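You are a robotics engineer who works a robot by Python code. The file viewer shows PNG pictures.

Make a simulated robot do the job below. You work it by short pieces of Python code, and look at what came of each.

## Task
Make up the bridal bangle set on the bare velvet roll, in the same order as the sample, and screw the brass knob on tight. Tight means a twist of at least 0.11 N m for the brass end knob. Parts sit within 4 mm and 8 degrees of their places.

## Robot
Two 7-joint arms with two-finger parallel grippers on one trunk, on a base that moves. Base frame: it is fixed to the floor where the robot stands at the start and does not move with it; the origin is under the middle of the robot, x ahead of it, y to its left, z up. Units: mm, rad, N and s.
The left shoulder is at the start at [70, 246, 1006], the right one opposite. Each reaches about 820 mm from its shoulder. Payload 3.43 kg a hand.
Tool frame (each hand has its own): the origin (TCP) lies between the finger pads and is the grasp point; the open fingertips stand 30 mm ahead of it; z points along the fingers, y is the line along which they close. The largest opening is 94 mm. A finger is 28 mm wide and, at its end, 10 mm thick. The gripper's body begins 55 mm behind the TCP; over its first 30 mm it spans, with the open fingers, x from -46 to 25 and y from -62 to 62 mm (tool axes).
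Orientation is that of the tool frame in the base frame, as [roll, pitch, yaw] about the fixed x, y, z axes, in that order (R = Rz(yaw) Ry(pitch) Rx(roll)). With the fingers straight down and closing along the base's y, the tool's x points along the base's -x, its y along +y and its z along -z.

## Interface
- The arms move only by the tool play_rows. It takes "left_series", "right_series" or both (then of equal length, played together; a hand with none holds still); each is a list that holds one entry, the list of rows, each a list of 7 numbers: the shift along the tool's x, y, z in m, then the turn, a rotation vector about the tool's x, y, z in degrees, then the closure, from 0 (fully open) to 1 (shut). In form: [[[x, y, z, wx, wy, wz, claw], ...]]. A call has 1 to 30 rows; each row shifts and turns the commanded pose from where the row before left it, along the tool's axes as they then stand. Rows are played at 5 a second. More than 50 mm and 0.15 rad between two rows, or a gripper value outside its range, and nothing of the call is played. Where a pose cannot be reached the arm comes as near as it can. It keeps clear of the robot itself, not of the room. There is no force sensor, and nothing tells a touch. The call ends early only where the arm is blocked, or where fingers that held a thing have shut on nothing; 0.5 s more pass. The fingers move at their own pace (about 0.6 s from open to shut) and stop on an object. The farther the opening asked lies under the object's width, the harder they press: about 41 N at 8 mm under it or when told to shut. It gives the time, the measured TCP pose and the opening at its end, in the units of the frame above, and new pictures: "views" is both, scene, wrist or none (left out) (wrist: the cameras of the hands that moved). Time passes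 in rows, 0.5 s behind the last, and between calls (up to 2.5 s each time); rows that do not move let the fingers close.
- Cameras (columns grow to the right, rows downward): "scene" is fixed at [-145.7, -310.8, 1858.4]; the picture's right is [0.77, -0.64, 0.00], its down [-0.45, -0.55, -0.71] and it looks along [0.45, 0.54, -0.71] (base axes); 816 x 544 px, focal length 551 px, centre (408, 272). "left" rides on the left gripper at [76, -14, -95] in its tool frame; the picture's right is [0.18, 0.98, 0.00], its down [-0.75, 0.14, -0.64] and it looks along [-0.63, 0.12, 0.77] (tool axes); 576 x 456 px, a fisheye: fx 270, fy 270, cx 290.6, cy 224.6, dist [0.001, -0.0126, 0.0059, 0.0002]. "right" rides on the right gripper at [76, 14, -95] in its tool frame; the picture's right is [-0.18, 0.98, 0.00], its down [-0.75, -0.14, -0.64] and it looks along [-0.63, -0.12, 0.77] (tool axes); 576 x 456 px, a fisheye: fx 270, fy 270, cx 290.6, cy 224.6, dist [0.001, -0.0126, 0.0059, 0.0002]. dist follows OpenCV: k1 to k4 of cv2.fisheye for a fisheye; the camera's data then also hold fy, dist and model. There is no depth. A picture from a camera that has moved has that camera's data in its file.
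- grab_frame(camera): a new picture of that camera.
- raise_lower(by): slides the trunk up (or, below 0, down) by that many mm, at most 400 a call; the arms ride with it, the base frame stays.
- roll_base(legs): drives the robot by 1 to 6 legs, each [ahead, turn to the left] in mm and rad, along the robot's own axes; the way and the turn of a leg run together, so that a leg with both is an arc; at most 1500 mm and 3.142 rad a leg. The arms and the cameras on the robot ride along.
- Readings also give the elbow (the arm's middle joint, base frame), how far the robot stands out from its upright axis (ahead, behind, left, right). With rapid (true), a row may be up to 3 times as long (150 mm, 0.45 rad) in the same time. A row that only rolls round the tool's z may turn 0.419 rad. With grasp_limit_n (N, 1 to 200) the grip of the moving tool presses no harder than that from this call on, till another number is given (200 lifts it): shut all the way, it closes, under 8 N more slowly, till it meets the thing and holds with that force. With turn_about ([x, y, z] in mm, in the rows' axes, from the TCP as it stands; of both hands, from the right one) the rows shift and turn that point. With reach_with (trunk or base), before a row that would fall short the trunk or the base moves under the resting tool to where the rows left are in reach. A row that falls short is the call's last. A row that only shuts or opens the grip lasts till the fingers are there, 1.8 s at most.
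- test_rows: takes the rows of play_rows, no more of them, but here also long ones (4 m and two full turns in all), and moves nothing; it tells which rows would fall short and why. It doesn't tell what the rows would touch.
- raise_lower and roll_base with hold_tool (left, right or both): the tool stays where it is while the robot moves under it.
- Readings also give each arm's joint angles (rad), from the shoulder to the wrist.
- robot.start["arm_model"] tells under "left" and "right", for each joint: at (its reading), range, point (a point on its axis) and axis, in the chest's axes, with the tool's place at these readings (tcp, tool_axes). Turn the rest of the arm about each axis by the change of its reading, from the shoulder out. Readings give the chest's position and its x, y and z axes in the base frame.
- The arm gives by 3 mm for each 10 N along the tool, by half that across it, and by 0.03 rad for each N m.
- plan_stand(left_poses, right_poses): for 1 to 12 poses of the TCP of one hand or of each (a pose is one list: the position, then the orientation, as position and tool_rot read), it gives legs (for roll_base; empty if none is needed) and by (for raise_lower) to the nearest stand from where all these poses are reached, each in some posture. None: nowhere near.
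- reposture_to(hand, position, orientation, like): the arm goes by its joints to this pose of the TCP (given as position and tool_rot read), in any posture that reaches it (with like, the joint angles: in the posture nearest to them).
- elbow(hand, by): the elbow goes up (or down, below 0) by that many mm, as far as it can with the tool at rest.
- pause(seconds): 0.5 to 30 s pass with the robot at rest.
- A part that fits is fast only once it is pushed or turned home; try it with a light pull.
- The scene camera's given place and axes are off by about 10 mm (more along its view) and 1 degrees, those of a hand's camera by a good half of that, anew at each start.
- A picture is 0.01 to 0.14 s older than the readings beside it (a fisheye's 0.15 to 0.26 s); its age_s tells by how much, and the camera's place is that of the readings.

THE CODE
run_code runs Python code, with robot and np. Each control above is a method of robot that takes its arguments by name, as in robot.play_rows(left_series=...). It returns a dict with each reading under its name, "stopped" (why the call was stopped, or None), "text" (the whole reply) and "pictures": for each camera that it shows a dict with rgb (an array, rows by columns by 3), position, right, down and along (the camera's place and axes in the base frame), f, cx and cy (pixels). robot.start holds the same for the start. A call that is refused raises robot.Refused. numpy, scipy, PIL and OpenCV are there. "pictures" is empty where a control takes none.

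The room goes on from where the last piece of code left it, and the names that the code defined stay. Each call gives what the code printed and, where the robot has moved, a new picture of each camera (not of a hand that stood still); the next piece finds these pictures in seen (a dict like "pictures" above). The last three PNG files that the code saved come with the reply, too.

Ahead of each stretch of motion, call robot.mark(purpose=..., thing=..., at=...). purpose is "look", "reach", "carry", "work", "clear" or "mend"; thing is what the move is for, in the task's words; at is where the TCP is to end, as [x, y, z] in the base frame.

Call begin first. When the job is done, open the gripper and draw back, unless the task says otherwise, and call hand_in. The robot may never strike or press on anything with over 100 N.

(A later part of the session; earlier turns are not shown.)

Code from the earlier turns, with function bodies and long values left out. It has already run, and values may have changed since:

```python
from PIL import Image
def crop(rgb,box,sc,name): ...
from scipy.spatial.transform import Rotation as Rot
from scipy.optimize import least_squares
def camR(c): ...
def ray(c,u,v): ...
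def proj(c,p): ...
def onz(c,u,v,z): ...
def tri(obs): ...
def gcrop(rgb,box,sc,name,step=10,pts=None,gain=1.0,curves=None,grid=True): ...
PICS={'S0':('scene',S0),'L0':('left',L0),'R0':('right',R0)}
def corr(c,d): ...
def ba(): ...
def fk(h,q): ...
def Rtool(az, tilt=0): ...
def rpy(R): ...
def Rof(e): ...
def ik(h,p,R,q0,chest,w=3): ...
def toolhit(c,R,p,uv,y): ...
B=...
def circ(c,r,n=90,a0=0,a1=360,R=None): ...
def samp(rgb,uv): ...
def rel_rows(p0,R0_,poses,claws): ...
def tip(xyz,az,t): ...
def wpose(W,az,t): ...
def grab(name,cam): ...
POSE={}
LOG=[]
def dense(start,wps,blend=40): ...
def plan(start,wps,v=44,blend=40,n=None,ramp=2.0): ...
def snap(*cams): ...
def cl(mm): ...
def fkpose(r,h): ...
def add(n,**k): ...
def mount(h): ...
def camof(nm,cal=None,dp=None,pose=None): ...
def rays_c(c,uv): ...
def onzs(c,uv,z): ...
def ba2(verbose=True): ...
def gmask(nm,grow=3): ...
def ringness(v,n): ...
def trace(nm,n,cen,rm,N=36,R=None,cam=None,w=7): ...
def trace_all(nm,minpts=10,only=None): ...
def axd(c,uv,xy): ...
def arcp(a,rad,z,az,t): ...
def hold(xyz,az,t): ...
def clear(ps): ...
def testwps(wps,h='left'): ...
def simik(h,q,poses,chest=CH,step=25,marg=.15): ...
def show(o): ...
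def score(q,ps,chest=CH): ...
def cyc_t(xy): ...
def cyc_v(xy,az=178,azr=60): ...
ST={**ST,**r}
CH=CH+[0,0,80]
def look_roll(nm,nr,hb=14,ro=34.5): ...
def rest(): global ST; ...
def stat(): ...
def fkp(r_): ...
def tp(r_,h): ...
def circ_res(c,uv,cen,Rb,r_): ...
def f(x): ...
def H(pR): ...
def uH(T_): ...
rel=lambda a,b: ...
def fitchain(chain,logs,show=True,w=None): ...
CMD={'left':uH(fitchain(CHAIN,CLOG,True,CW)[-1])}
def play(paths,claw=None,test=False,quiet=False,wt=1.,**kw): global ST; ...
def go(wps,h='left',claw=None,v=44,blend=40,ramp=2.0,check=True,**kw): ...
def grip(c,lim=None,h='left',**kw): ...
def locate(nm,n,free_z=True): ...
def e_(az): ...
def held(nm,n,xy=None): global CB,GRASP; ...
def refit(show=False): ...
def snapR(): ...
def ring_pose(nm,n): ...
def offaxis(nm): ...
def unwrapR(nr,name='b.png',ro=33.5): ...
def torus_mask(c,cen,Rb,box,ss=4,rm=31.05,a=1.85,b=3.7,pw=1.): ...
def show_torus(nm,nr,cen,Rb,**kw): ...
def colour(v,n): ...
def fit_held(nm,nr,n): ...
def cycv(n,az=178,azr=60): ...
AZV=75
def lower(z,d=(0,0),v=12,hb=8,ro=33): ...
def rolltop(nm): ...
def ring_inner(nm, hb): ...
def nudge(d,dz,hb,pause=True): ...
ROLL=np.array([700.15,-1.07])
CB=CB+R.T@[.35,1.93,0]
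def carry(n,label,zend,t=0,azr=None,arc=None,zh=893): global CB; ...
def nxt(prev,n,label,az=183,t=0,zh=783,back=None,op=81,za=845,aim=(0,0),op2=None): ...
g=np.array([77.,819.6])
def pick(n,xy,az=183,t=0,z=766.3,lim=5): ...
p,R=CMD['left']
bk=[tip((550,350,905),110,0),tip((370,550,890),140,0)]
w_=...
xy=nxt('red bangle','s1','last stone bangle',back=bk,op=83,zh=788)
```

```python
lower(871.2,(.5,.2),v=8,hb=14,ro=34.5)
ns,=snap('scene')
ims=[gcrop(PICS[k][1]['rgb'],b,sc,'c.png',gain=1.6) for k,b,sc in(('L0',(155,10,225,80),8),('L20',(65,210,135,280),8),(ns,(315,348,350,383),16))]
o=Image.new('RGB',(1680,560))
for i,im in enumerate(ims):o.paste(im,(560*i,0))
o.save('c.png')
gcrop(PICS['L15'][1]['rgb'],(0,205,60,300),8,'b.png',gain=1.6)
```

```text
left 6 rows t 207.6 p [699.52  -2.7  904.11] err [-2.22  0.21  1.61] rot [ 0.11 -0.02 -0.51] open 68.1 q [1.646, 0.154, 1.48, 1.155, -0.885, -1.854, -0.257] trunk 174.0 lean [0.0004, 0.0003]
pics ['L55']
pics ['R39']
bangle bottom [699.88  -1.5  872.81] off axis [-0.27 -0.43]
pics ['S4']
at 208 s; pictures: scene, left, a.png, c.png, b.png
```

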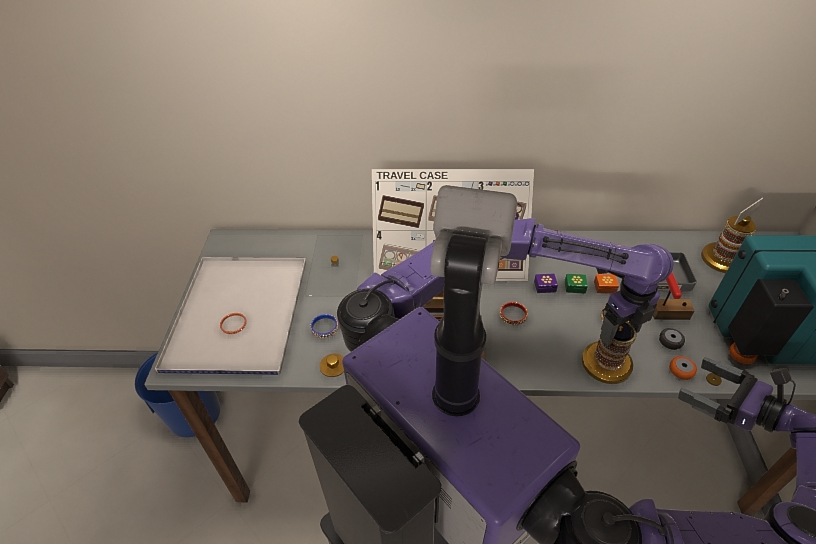

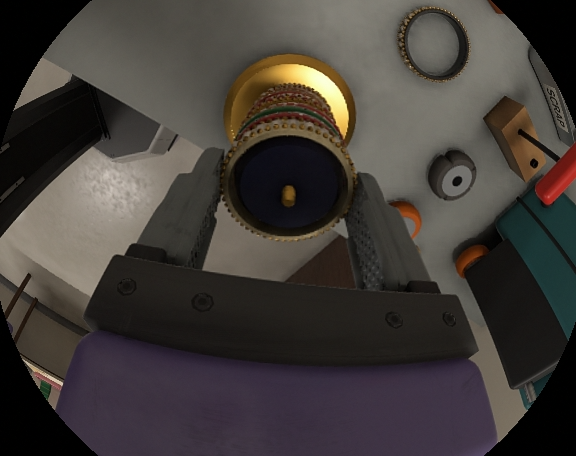

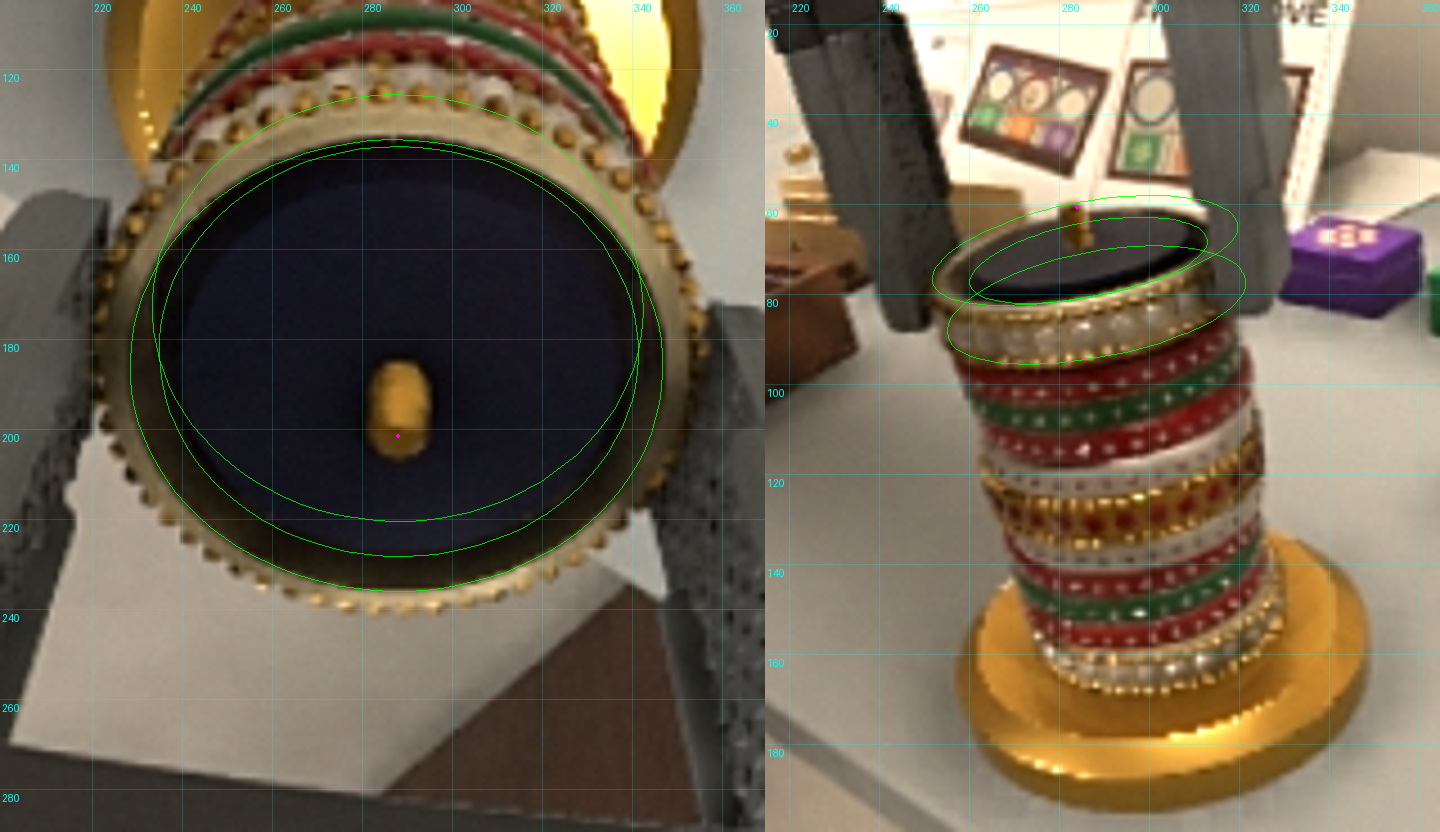

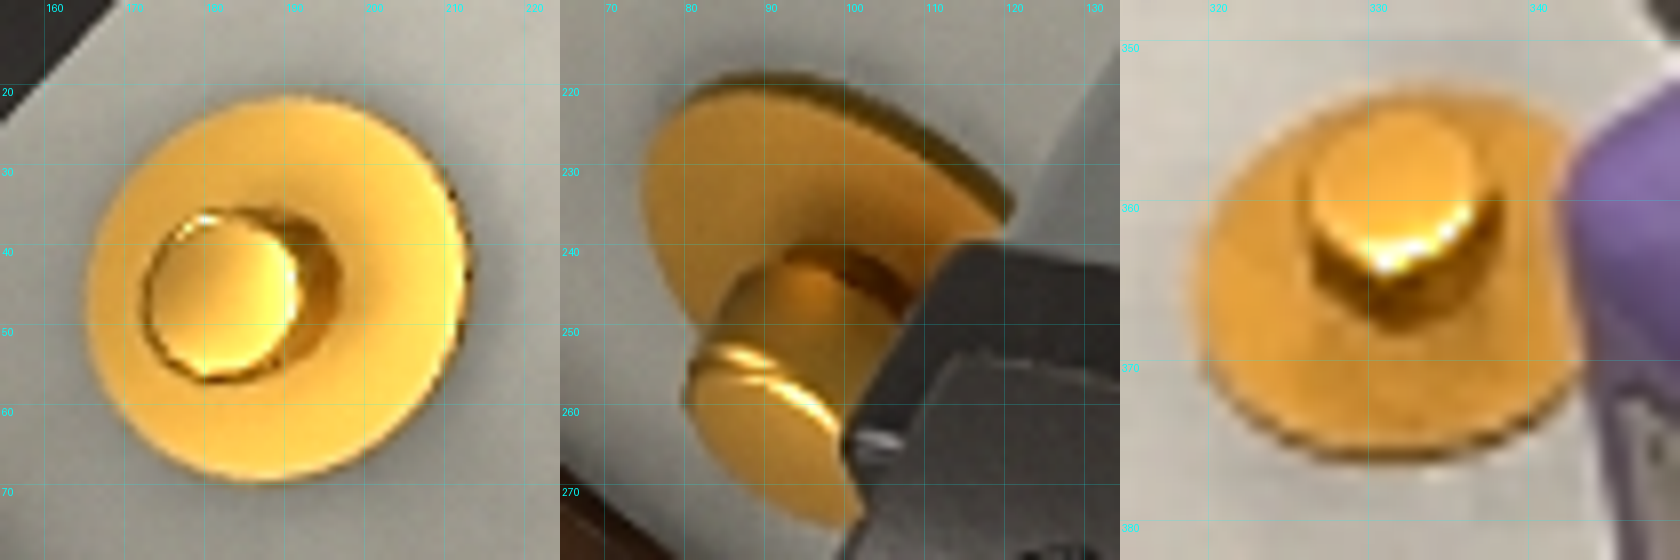

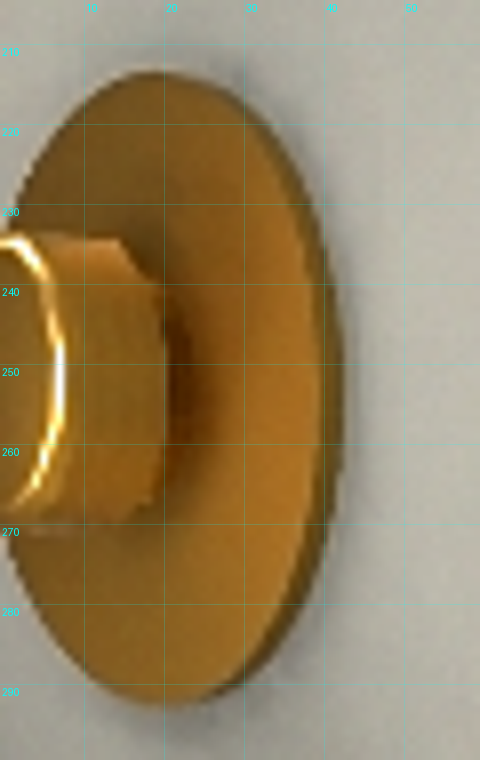

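```python
c0_,c15,c20=camof('L0'),camof('L15',dp=np.zeros(6)),camof('L20',dp=np.zeros(6));E3=np.eye(3)
def f(x):
    c=[x[0],x[1]]
    return np.r_[circ_res(c0_,[(165,48),(170,31),(180,23.5),(192,21.2),(204,25.5),(212.3,42),(207,59.5),(187,69.5),(172,63.5)],c+[x[2]],E3,x[3]),
      circ_res(c15,[(19,213.5),(5,223.5),(31.5,222),(39.5,252),(34,282),(19.5,292.5),(5,283)],c+[x[2]],E3,x[3]),
      circ_res(c20,[(74.5,232),(80,222.3),(90,220.3),(105,225),(118,236),(79,246)],c+[x[2]],E3,x[3]),
      circ_res(c0_,[(172.3,48),(182,36),(192,45),(181,57.2)],c+[x[4]],E3,x[5]),circ_res(c20,[(80,259),(85,268),(98,275.5),(90,257)],c+[x[4]],E3,x[5]),circ_res(c15,[(7,252),(1,234.5),(3,266)],c+[x[4]],E3,x[5]),
      circ_res(c15,[(20.5,252),(14,234.5),(18.5,267)],c+[x[6]],E3,x[7])]
o=least_squares(f,[205,426,764,33,788,13,770,14]);print(o.x,o.fun.std());KN=o.x[:2];B['knob']=KN
p,R=CMD['left']
for az in (180,240,300,340):
    w_=[(p+[0,0,55],R),tip((500,330,890),(75+az)/2,0),tip((*KN,850),az,0),tip((*KN,770),az,0)]
    print(az);testwps(w_);show(simik('left',ST['left_joint angles'],w_,CH)[2:])
for dz in (60,100,140,170):print(dz);show(simik('left',ST['left_joint angles'],w_,CH+[0,0,dz])[2:])
```

```text
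[205.01 423.63 762.06  33.17 784.55  13.41 769.53  15.72] 0.3961543745559268
180
left hand would fall short: row 3, 4 (row 3: joint 4 at its end (1 is at the shoulder); short by 243.0 mm and 0.716 rad; the last pose is in reach with the trunk moved by 100.0 mm; with reach_with the robot looks for a place from which the rows are in reach)
[ 0.1   2.57  2.57  2.51 -0.95 -1.86 -0.06] 670.8 [ 205.  417. 1322.]
[ 0.25  2.54  1.47  2.51 -1.14 -0.25 -0.38] 45.0 [ 145.  434. 1301.]
240
left hand would fall short: row 3, 4 (row 3: joint 4 at its end (1 is at the shoulder); short by 241.0 mm and 1.117 rad; the last pose is in reach with the trunk moved by 100.0 mm; with reach_with the robot looks for a place from which the rows are in reach)
[ 1.97  2.56  1.42  2.51 -0.36 -2.84  2.31] 105.1 [ -5. 429. 994.]
[ 2.09  2.57  1.04  2.51 -0.7  -2.84  2.34] 124.5 [ 11. 425. 960.]
300
left hand would fall short: row 3, 4 (row 3: joint 4 at its end (1 is at the shoulder); short by 242.0 mm and 1.518 rad; the last pose is in reach with the trunk moved by 100.0 mm; with reach_with the robot looks for a place from which the rows are in reach)
[ 1.54  1.35 -1.83  2.51  2.86  2.86  0.16] 420.1 [ 238.  535. 1093.]
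[ 1.36  0.23 -1.87  2.51  2.86  2.86  1.02] 217.4 [ 474.  340. 1037.]
340
left hand would fall short: row 3, 4 (row 3: joint 4 at its end (1 is at the shoulder); short by 242.0 mm and 1.78 rad; the last pose is in reach with the trunk moved by 100.0 mm; with reach_with the robot looks for a place from which the rows are in reach)
[ 0.89  2.57  1.68  2.51 -1.   -1.27  3.  ] 119.1 [  29.  428. 1232.]
[ 0.47  2.57  1.38  2.51 -1.32 -0.44  2.62] 44.5 [  95.  428. 1286.]
60
[0.83 2.52 1.11 2.51 0.25 0.56 0.36] 80.9 [  31.  435. 1286.]
[0.3  2.3  1.39 2.51 0.57 0.31 0.39] 14.6 [ 147.  480. 1310.]
100
[ 0.15  2.45  1.5   2.51 -1.7  -0.13  2.94] 35.5 [ 170.  454. 1388.]
[ 1.24  2.57  0.8   2.44 -1.93 -0.88  3.  ] 15.6 [ -23.  421. 1242.]
140
[ 0.95  2.55  1.02  2.51 -1.8  -0.72  2.97] 19.1 [  10.  429. 1346.]
[ 1.42  2.55  0.65  2.32 -2.   -0.91  2.97] 20.3 [ -29.  422. 1237.]
170
[ 1.09  2.57  0.9   2.49 -1.88 -0.79  2.96] 23.9 [ -10.  423. 1347.]
[ 1.57  2.57  0.54  2.23 -2.06 -0.94  2.97] 17.9 [ -32.  416. 1232.]
at 208 s; pictures: scene
```

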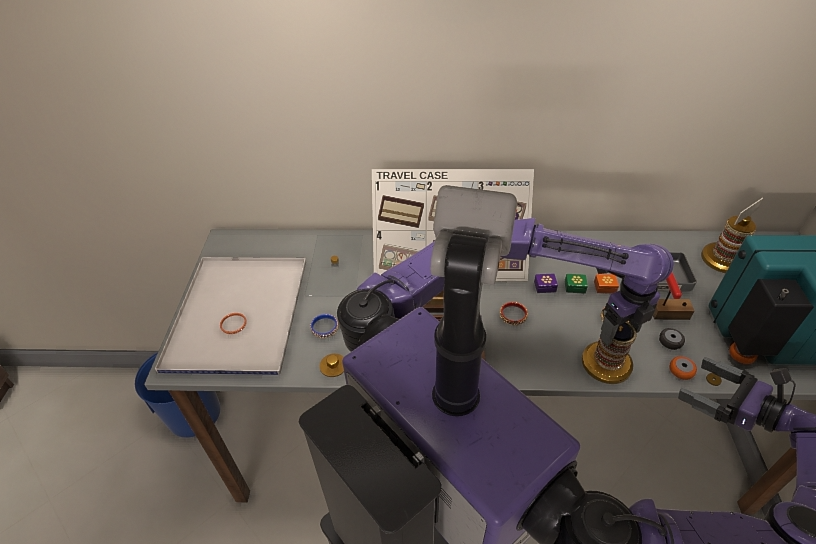

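```python
print('red thing on floor',onz(camof('L2'),120,3,0),onz(camof('R2'),12,335,0),onz(camof('R2'),15,290,0),'dresser',onz(camof('L2'),345,30,0))
D=np.array([210,0]);p,R=CMD['left']
for az in (245,):
    w_=[(p+[0,0,55],R),tip((560,230,900),160,0),tip((*(KN+D),850),az,0),tip((*(KN+D),766),az,0),tip((*(KN+D),850),az,0),tip((560,230,915),az,0),tip((*ROLL,938),az,0),tip((*ROLL,895),az,0)]
    print(az);testwps(w_);show(simik('left',ST['left_joint angles'],w_,CH)[2:])
gcrop(PICS['L24'][1]['rgb'],(0,0,576,300),2.3,'a.png',gain=1.3,grid=False,curves=[proj(camof('L24'),[[x,y,0] for x,y in((-140,280),(-360,280),(-360,0),(-360,-280))])])
gcrop(PICS['S4'][1]['rgb'],(0,250,816,544),1.6,'b.png',gain=1.2,grid=False,curves=[proj(camof('S4'),[[x,y,0] for x,y in((100,280),(-140,280),(-360,280))])])
```

```text
red thing on floor [-1382.12  -366.09     0.  ] [-1563.5   -356.69     0.  ] [-1841.72    10.25     0.  ] dresser [-1188.68  1061.31     0.  ]
245
every row is in reach
[ 2.07  2.13  1.13  2.43 -0.97 -2.19  2.25] 0.5 [  95.  506. 1013.]
[ 2.14  2.19  0.8   2.36 -1.36 -1.96  2.07] 1.1 [ 87. 494. 987.]
[ 2.08  2.13  1.12  2.43 -0.97 -2.2   2.25] 1.1 [  95.  506. 1012.]
[ 2.11  1.08  1.13  2.11 -0.78 -1.79  2.66] 1.4 [ 347.  488. 1157.]
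[ 1.91  0.12  1.27  1.12 -0.6  -1.8   2.63] 1.8 [ 480.  252. 1173.]
[ 1.84  0.12  1.24  1.15 -0.68 -1.71  2.61] 0.5 [ 485.  254. 1154.]
at 208 s; pictures: scene, a.png, b.png
```

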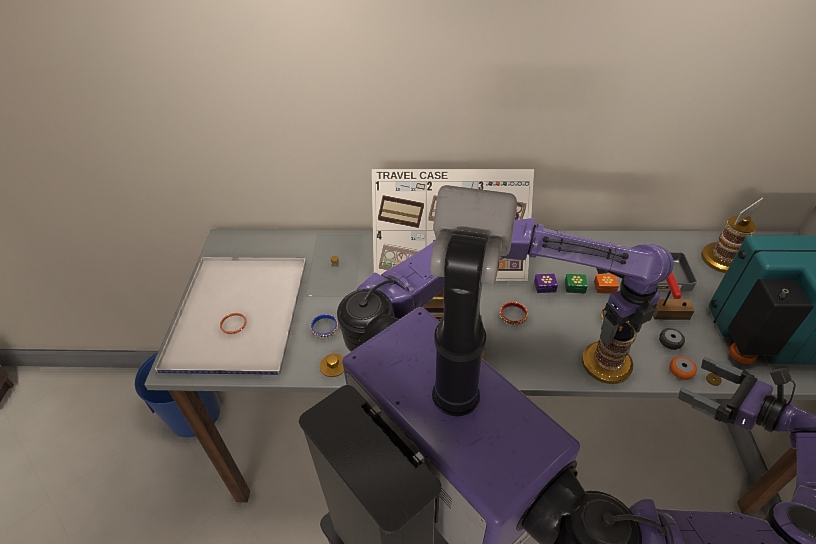

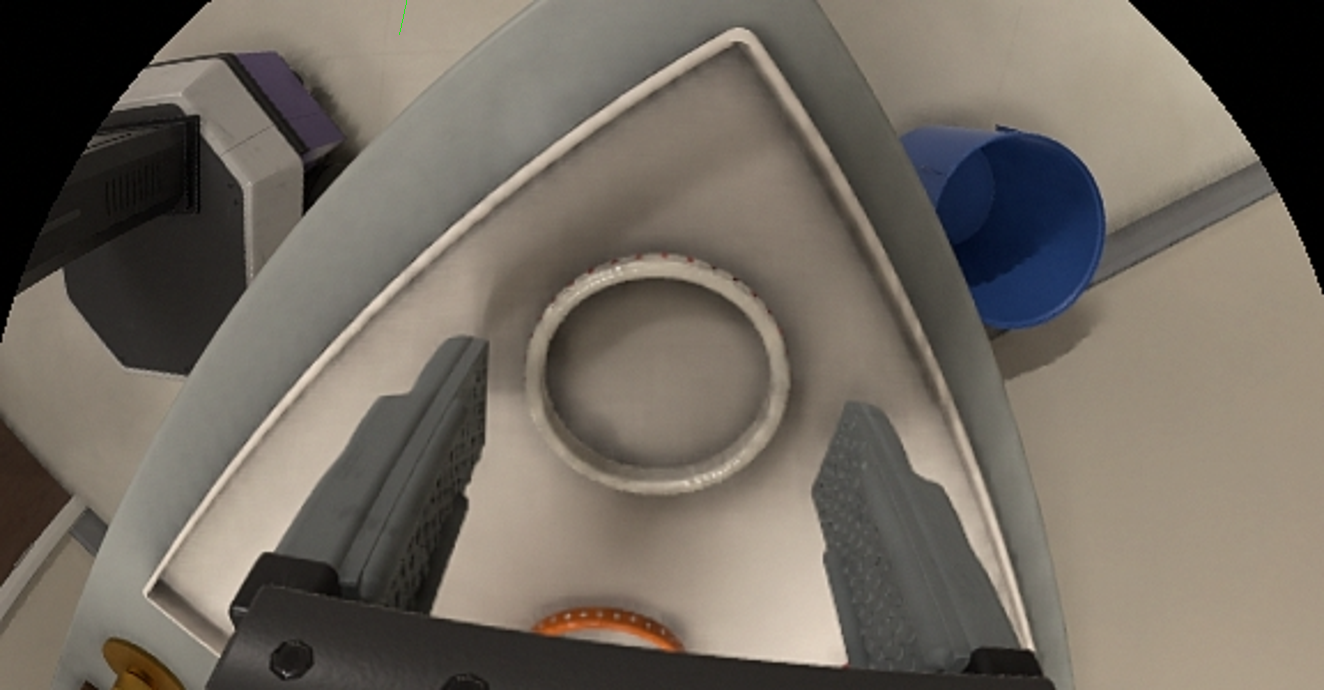

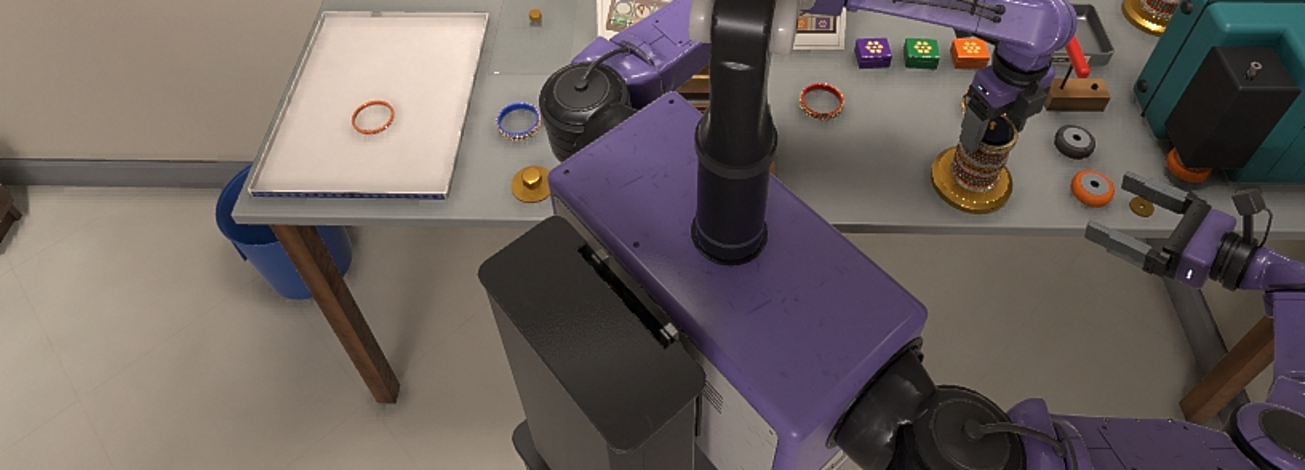

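```python
D=np.array([220,0]);p,R=CMD['left'];AZK=250
ps=plan(CMD['left'],[(p+[0,0,52],R),tip((570,220,905),163,0),tip((*(KN+D),868),AZK,0)],v=46,blend=28,ramp=2.5)
print(len(ps),clear(ps));assert len(ps)<=30 and play({'left':ps},test=True)
robot.mark(purpose='clear',thing='last stone bangle',at=(p+[0,0,52]).tolist())
grip(cl(83));assert ST['left_opening']>79
robot.mark(purpose='reach',thing='brass knob',at=[*KN.tolist(),796])
play({'left':ps},claw={'left':[cl(83)]*6+[cl(52)]*(len(ps)-6)})
nr=snapR();unwrapR(nr);RFULL=nr;snap('left')
print(np.mean([np.array(l['left_position'])-fk('left',l['left_joint angles'])[0] for l in LOG[5:]],0),np.mean([np.array(l['right_position'])-fk('right',l['right_joint angles'])[0] for l in LOG[5:]],0),np.mean([l['chest position'] for l in LOG[5:]],0))
r=robot.roll_base(legs=[[-220,0]]);ST={**ST,**r};LOG.append(ST);print(r['text'])
```

```text
26 (139, 841)
left 1 rows t 208.2 p [698.37  -3.56 903.09] err [-3.36 -0.65  0.59] rot [ 0.11  0.04 -0.51] open 83.4 q [1.644, 0.152, 1.48, 1.155, -0.885, -1.854, -0.257] trunk 174.0 lean [0.0002, -0.0002]
left 26 rows t 213.9 p [423.63 424.65 899.04] err [-1.38  1.03  1.04] rot [-0.05 -0.06 -0.42] open 52.2 q [2.143, 2.089, 1.134, 2.402, -0.869, -2.29, 2.405] trunk 174.0 lean [0.0001, 0.0001]
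pics ['R40']
pics ['L56']
[ 132.39    0.19 1085.96] [ 133.67    0.56 1086.36] [ 132.72    0.11 1086.12]
time: 216.2
left_position: [204.2, 422.6, 897.2]
left_tool_rot: [-3.14, 0.0, -1.935]
left_opening: 52.2
left_joint angles: [2.142, 2.087, 1.133, 2.402, -0.873, -2.288, 2.405]
left_elbow: [-110.0, 511.8, 1009.5]
right_position: [491.5, -201.3, 880.5]
right_tool_rot: [-3.137, -1.363, 1.643]
right_opening: 93.9
right_joint angles: [1.429, 0.78, 1.271, 1.038, 2.653, 1.599, -2.407]
right_elbow: [197.7, -430.2, 1047.5]
trunk travel left (down, up): [-666.0, 174.0]
robot x, y, heading: [-93.1, -0.2, -0.003]
stands out: [662.0, 272.0, 580.0, 500.0]
chest position: [-89.6, 0.1, 1084.4]
chest axes: [[1.0, -0.0062, -0.0007], [0.0062, 1.0, 0.0], [0.0007, 0.0, 1.0]]
at 216 s; pictures: scene, right, left, b.png
```

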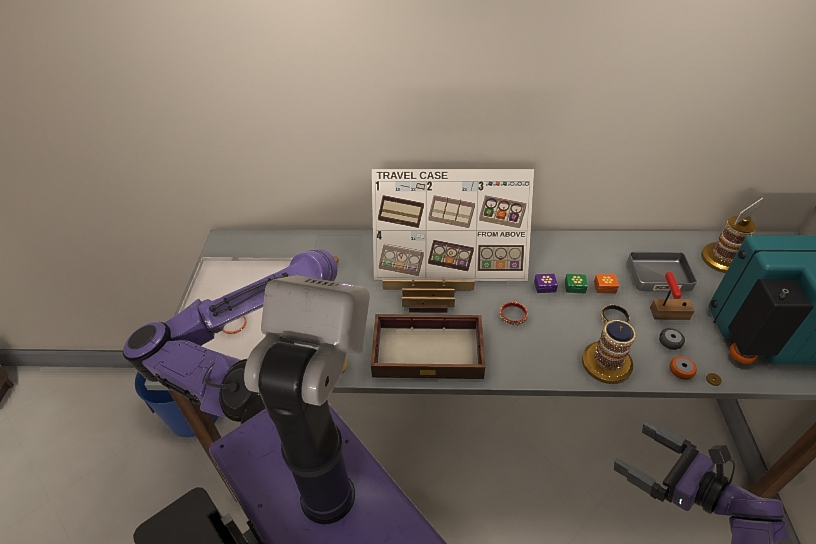

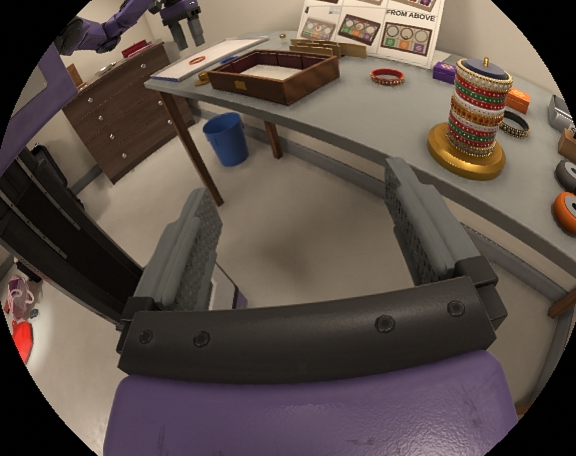

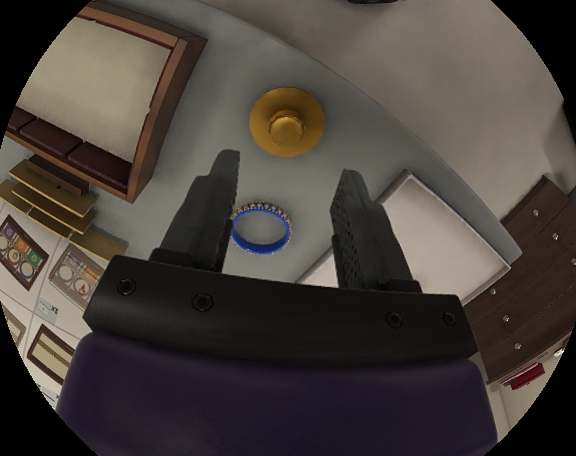

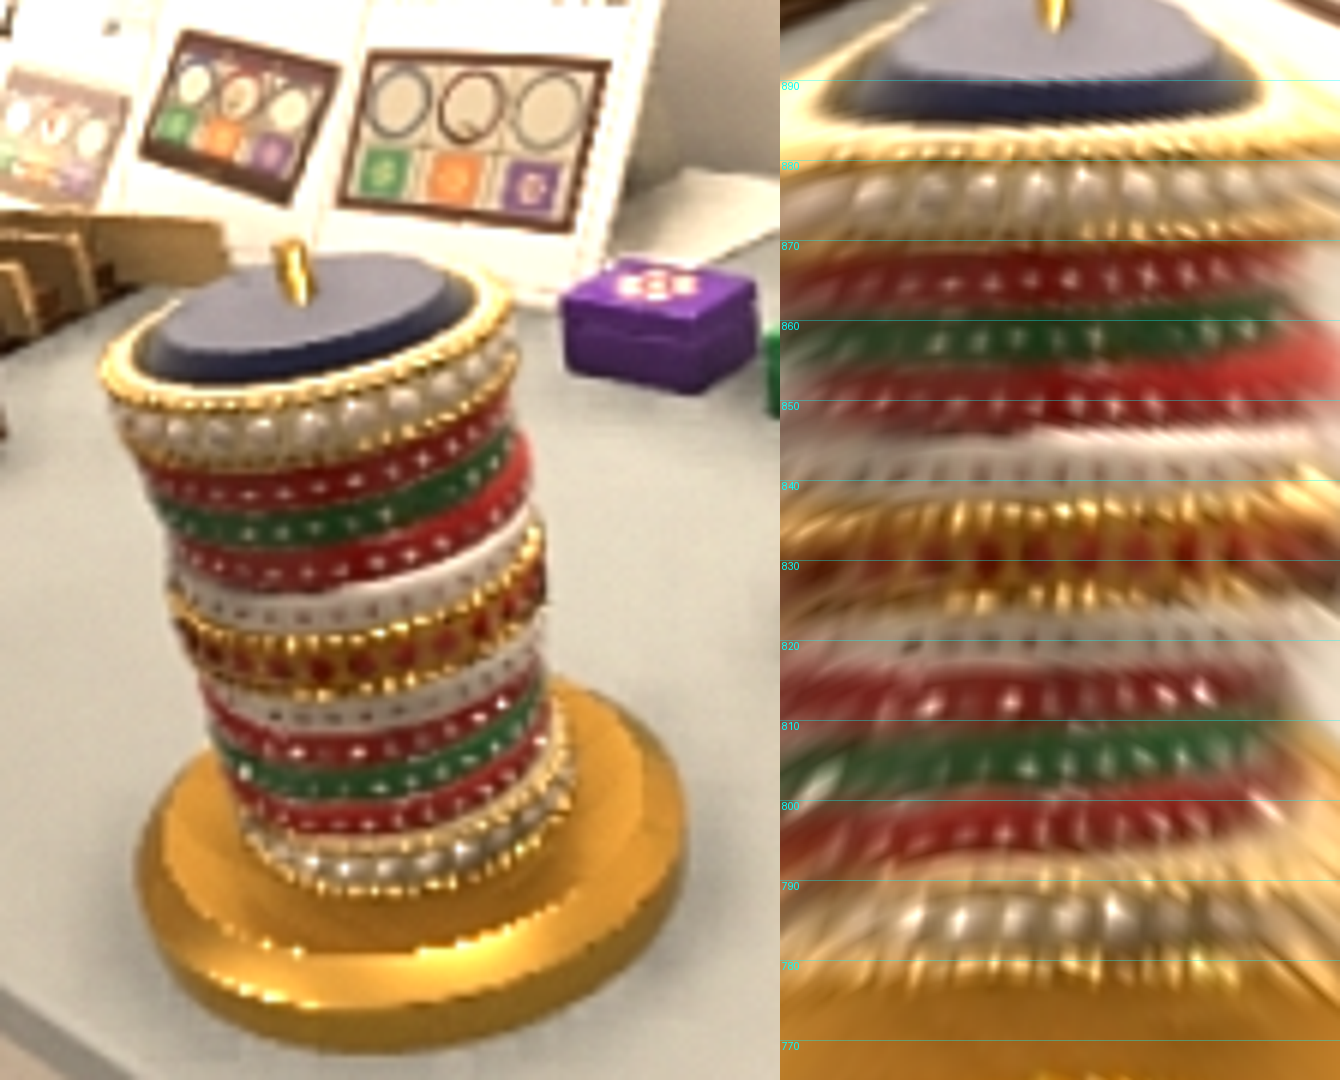

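```python
RY=np.eye(3)
def fkp(r_):
    a,A,_,_=fk('left',r_['left_joint angles']);return RY@a+CH,RY@A
def newstand(logs):
    global RY,CH
    RY=Rot.from_euler('z',np.mean([l['chest axes'][0][1] for l in logs])-.0008).as_matrix()
    e=[np.array(l['left_position'])-RY@fk('left',l['left_joint angles'])[0] for l in logs]+[np.array(l['right_position'])-RY@fk('right',l['right_joint angles'])[0]-[1.2,.5,.3] for l in logs]
    print(np.array(e));CH=np.mean(e,0);CH[2]=1086.2;print('CH',CH)
def stat():
    p,R=tp(ST,'left');print('t',ST['time'],p,'err',p-CMD['left'][0],'lean',ST['chest axes'][2][:2],'open',ST['left_opening'])
rest();I0=len(LOG)-1;newstand(LOG[I0:]);CMD={'left':tp(ST,'left')};print(CMD['left'][0])
nm,=snap('left');c=camof(nm,dp=np.zeros(6))
gcrop(c['rgb'],(240,78,335,165),12,'a.png',gain=2.2,step=5,curves=[proj(c,circ([*KN,763],33.1)),proj(c,circ([*KN,785.5],13.4))])
gcrop(c['rgb'],(262,100,312,150),20,'b.png',gain=2.4,grid=False)
```

```text
t 216.7 [357.81 423.63 898.38] err [-67.2   -0.     0.38] lean [0.0003, 0.0] open 52.2
[[ -90.19    0.35 1084.8 ]
 [ -93.09   -1.04 1085.71]]
CH [ -91.64   -0.34 1086.2 ]
[202.88 422.11 898.38]
pics ['L57']
at 217 s; pictures: scene, a.png, b.png
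```

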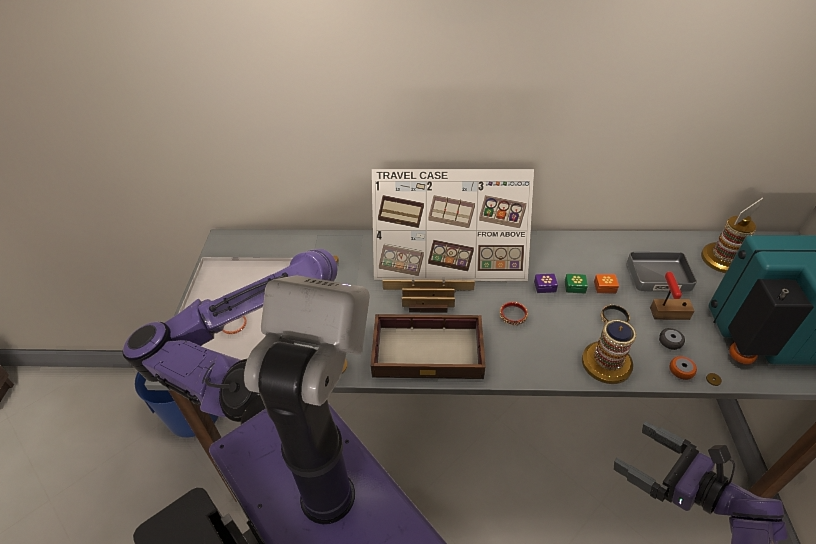

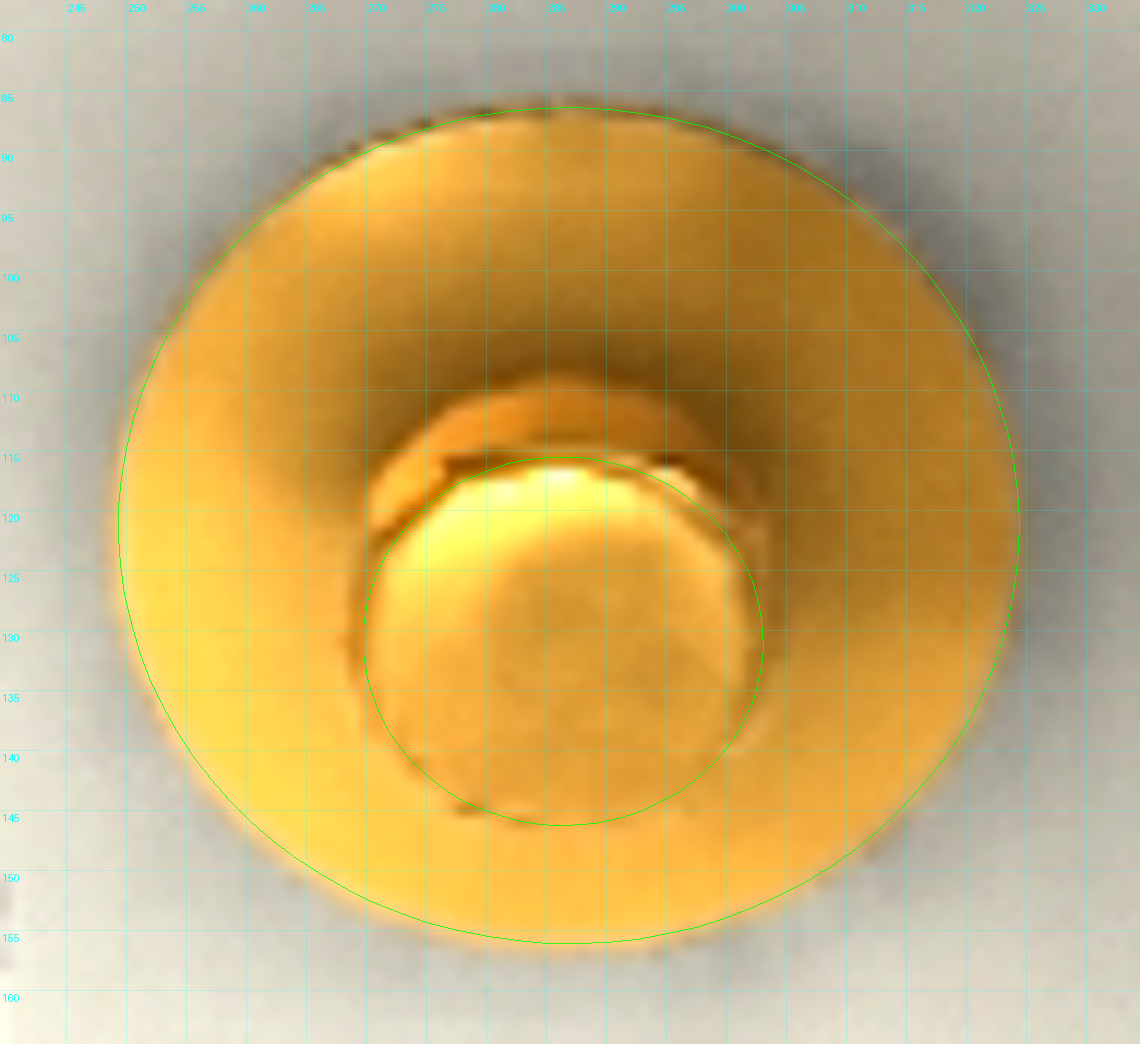

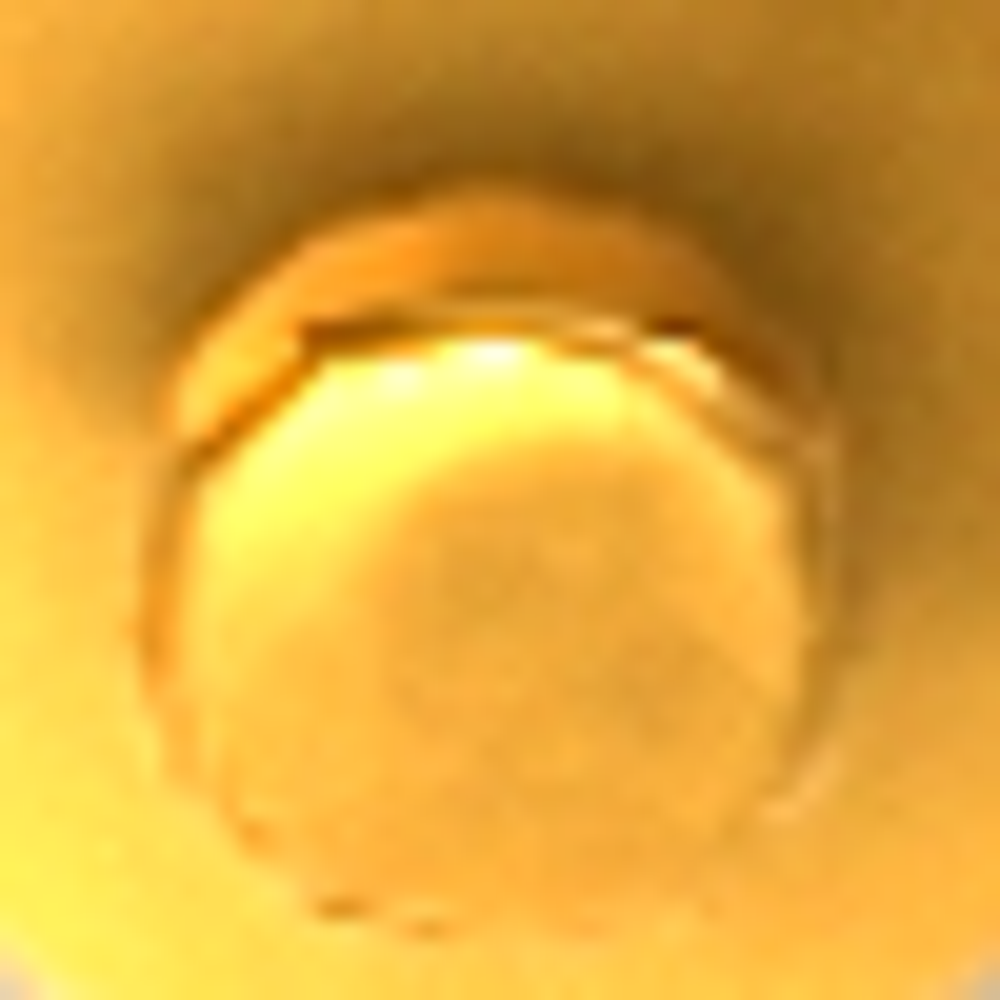

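```python
def disc(nm,z,c0,rd=33.3,free=False,bg=None):
    cam=camof(nm,dp=np.zeros(6));rgb=cam['rgb'];m=gmask(nm,2);E=[];UV=[];rs=np.linspace(rd-4,rd+4,49)
    U=np.stack([proj(cam,circ([*c0,z],r_,72,0,355)) for r_ in rs],1)
    for uv in U:
        if m[uv[:,1].astype(int),uv[:,0].astype(int)].any():continue
        v=samp(rgb,uv);y=v[:,2] if bg is None else -v[:,0];g=y[4:]-y[:-4];k=g.argmax();UV.append(uv[k+2])
    UV=np.array(UV)
    def f(x):
        zz=x[2] if free else z;rr=rd if free else x[2]
        return np.minimum(np.linalg.norm(onzs(cam,UV,zz)[:,:2]-x[:2],axis=1),np.linalg.norm(onzs(cam,UV,zz-2.6)[:,:2]-x[:2],axis=1))-rr
    o=least_squares(f,[*c0,z if free else rd],loss='cauchy',f_scale=.25);print('disc',o.x,len(UV),np.median(np.abs(o.fun)).round(2));return o.x
k1=disc('L57',763.5,KN)
go([tip((*k1[:2],791),AZK,0)],v=26,ramp=2);rest()
nm,=snap('left');k2=disc(nm,763.5,k1[:2]);c=camof(nm,dp=np.zeros(6))
gcrop(c['rgb'],(220,90,355,215),9,'a.png',gain=2.2,step=10,curves=[proj(c,circ([*k2[:2],763.5],k2[2])),proj(c,circ([*k2[:2],785.5],13.4))])
```

```text
disc [204.33 423.75  33.04] 72 0.42
left 5 rows t 218.1 p [204.6  424.01 820.84] err [ 0.27  0.26 -0.16] rot [-0.01  0.34  0.07] open 52.2 q [2.22, 2.164, 0.824, 2.353, -1.232, -2.087, 2.239] trunk 174.0 lean [0.0001, 0.0]
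t 218.6 [204.71 424.29 820.87] err [ 0.38  0.55 -0.13] lean [0.0001, 0.0] open 52.2
pics ['L58']
disc [204.1  424.23  33.28] 57 0.21
at 219 s; pictures: scene, left, a.png
```

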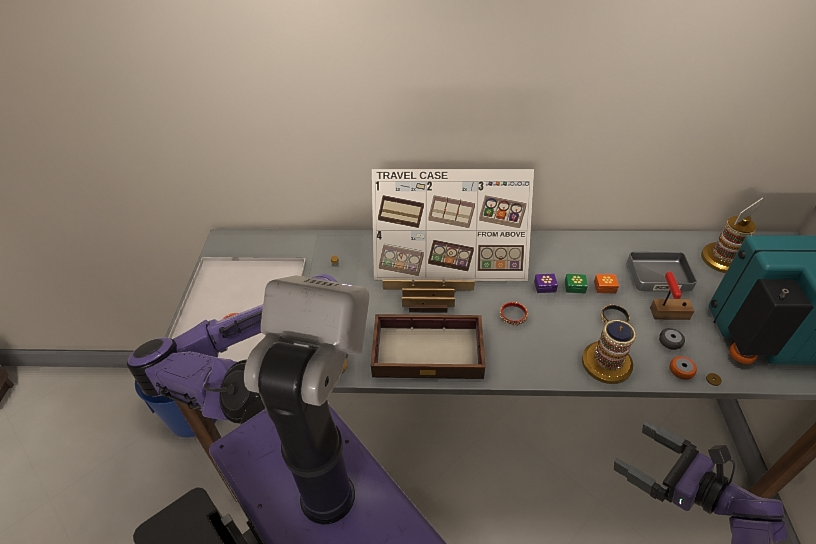

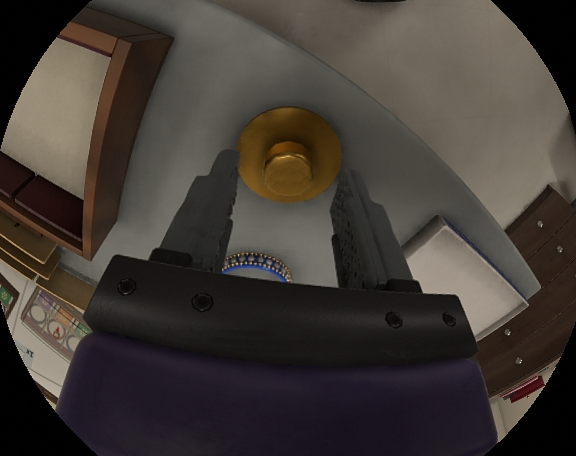

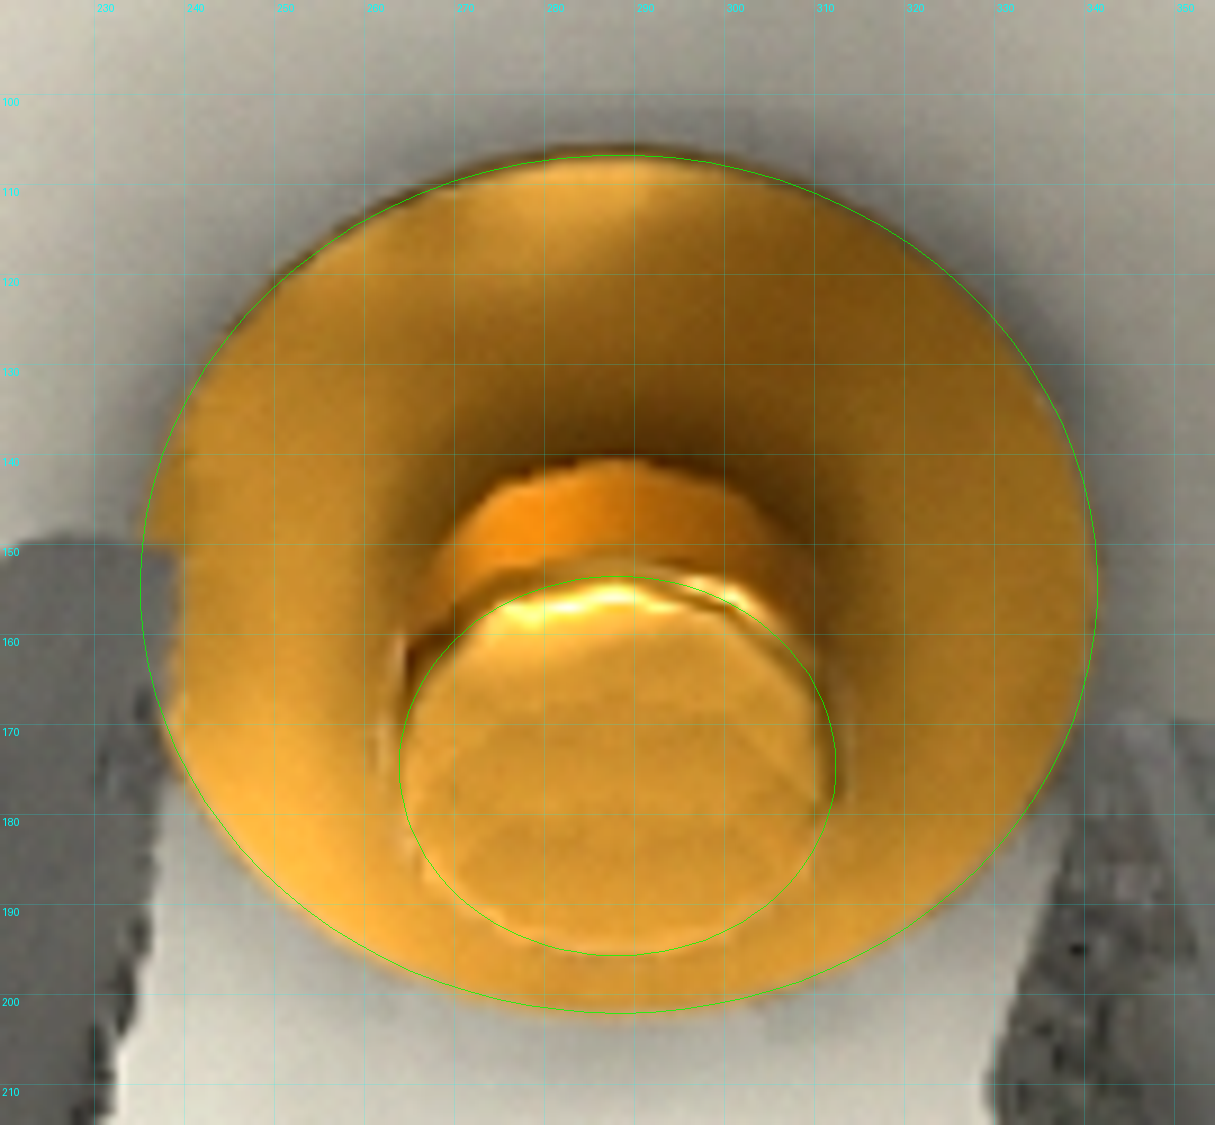

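```python
go([tip((*(k2[:2]-[.3,.4]),768),AZK,0)],v=9,ramp=1.5,claw=cl(42))
p,R=tp(ST,'left');e=p+R@[0,0,30]-np.r_[k2[:2],768];print(e);assert np.abs(e).max()<2
grip(1,15);rest()
nm,=snap('left');k3=disc(nm,763.5,k2[:2]);c=camof(nm,dp=np.zeros(6));p,R=POSE[nm];GRASP=(p,R);KPIC=nm
CB=R.T@(np.r_[k3[:2],760.5]-p);print('knob bottom centre in tool',CB,'axis',R.T@[0,0,-1000.])
gcrop(c['rgb'],(210,100,365,235),8,'a.png',gain=2.2,step=10,curves=[proj(c,circ([*k3[:2],763.5],k3[2])),proj(c,circ([*k3[:2],785.5],13.4))])
```

```text
left 4 rows t 219.7 p [203.82 423.96 797.99] err [ 0.02  0.13 -0.01] rot [0.04 0.34 0.07] open 43.1 q [2.229, 2.176, 0.747, 2.33, -1.332, -2.016, 2.189] trunk 174.0 lean [0.0001, 0.0001]
[-0.46 -0.24 -0.  ]
left 1 rows t 221.4 p [203.7  424.94 798.37] err [-0.1   1.11  0.37] rot [-0.09  0.09  0.13] open 28.8 q [2.225, 2.183, 0.754, 2.33, -1.332, -2.012, 2.182] trunk 174.0 lean [0.0, 0.0]
t 221.9 [203.7  424.94 798.37] err [-0.1   1.11  0.37] lean [0.0, 0.0] open 28.8
pics ['L59']
disc [203.65 424.71  33.24] 38 0.12
knob bottom centre in tool [ 0.15 -0.06 37.87] axis [  -2.09   -0.98 1000.  ]
at 222 s; pictures: scene, left, a.png
```

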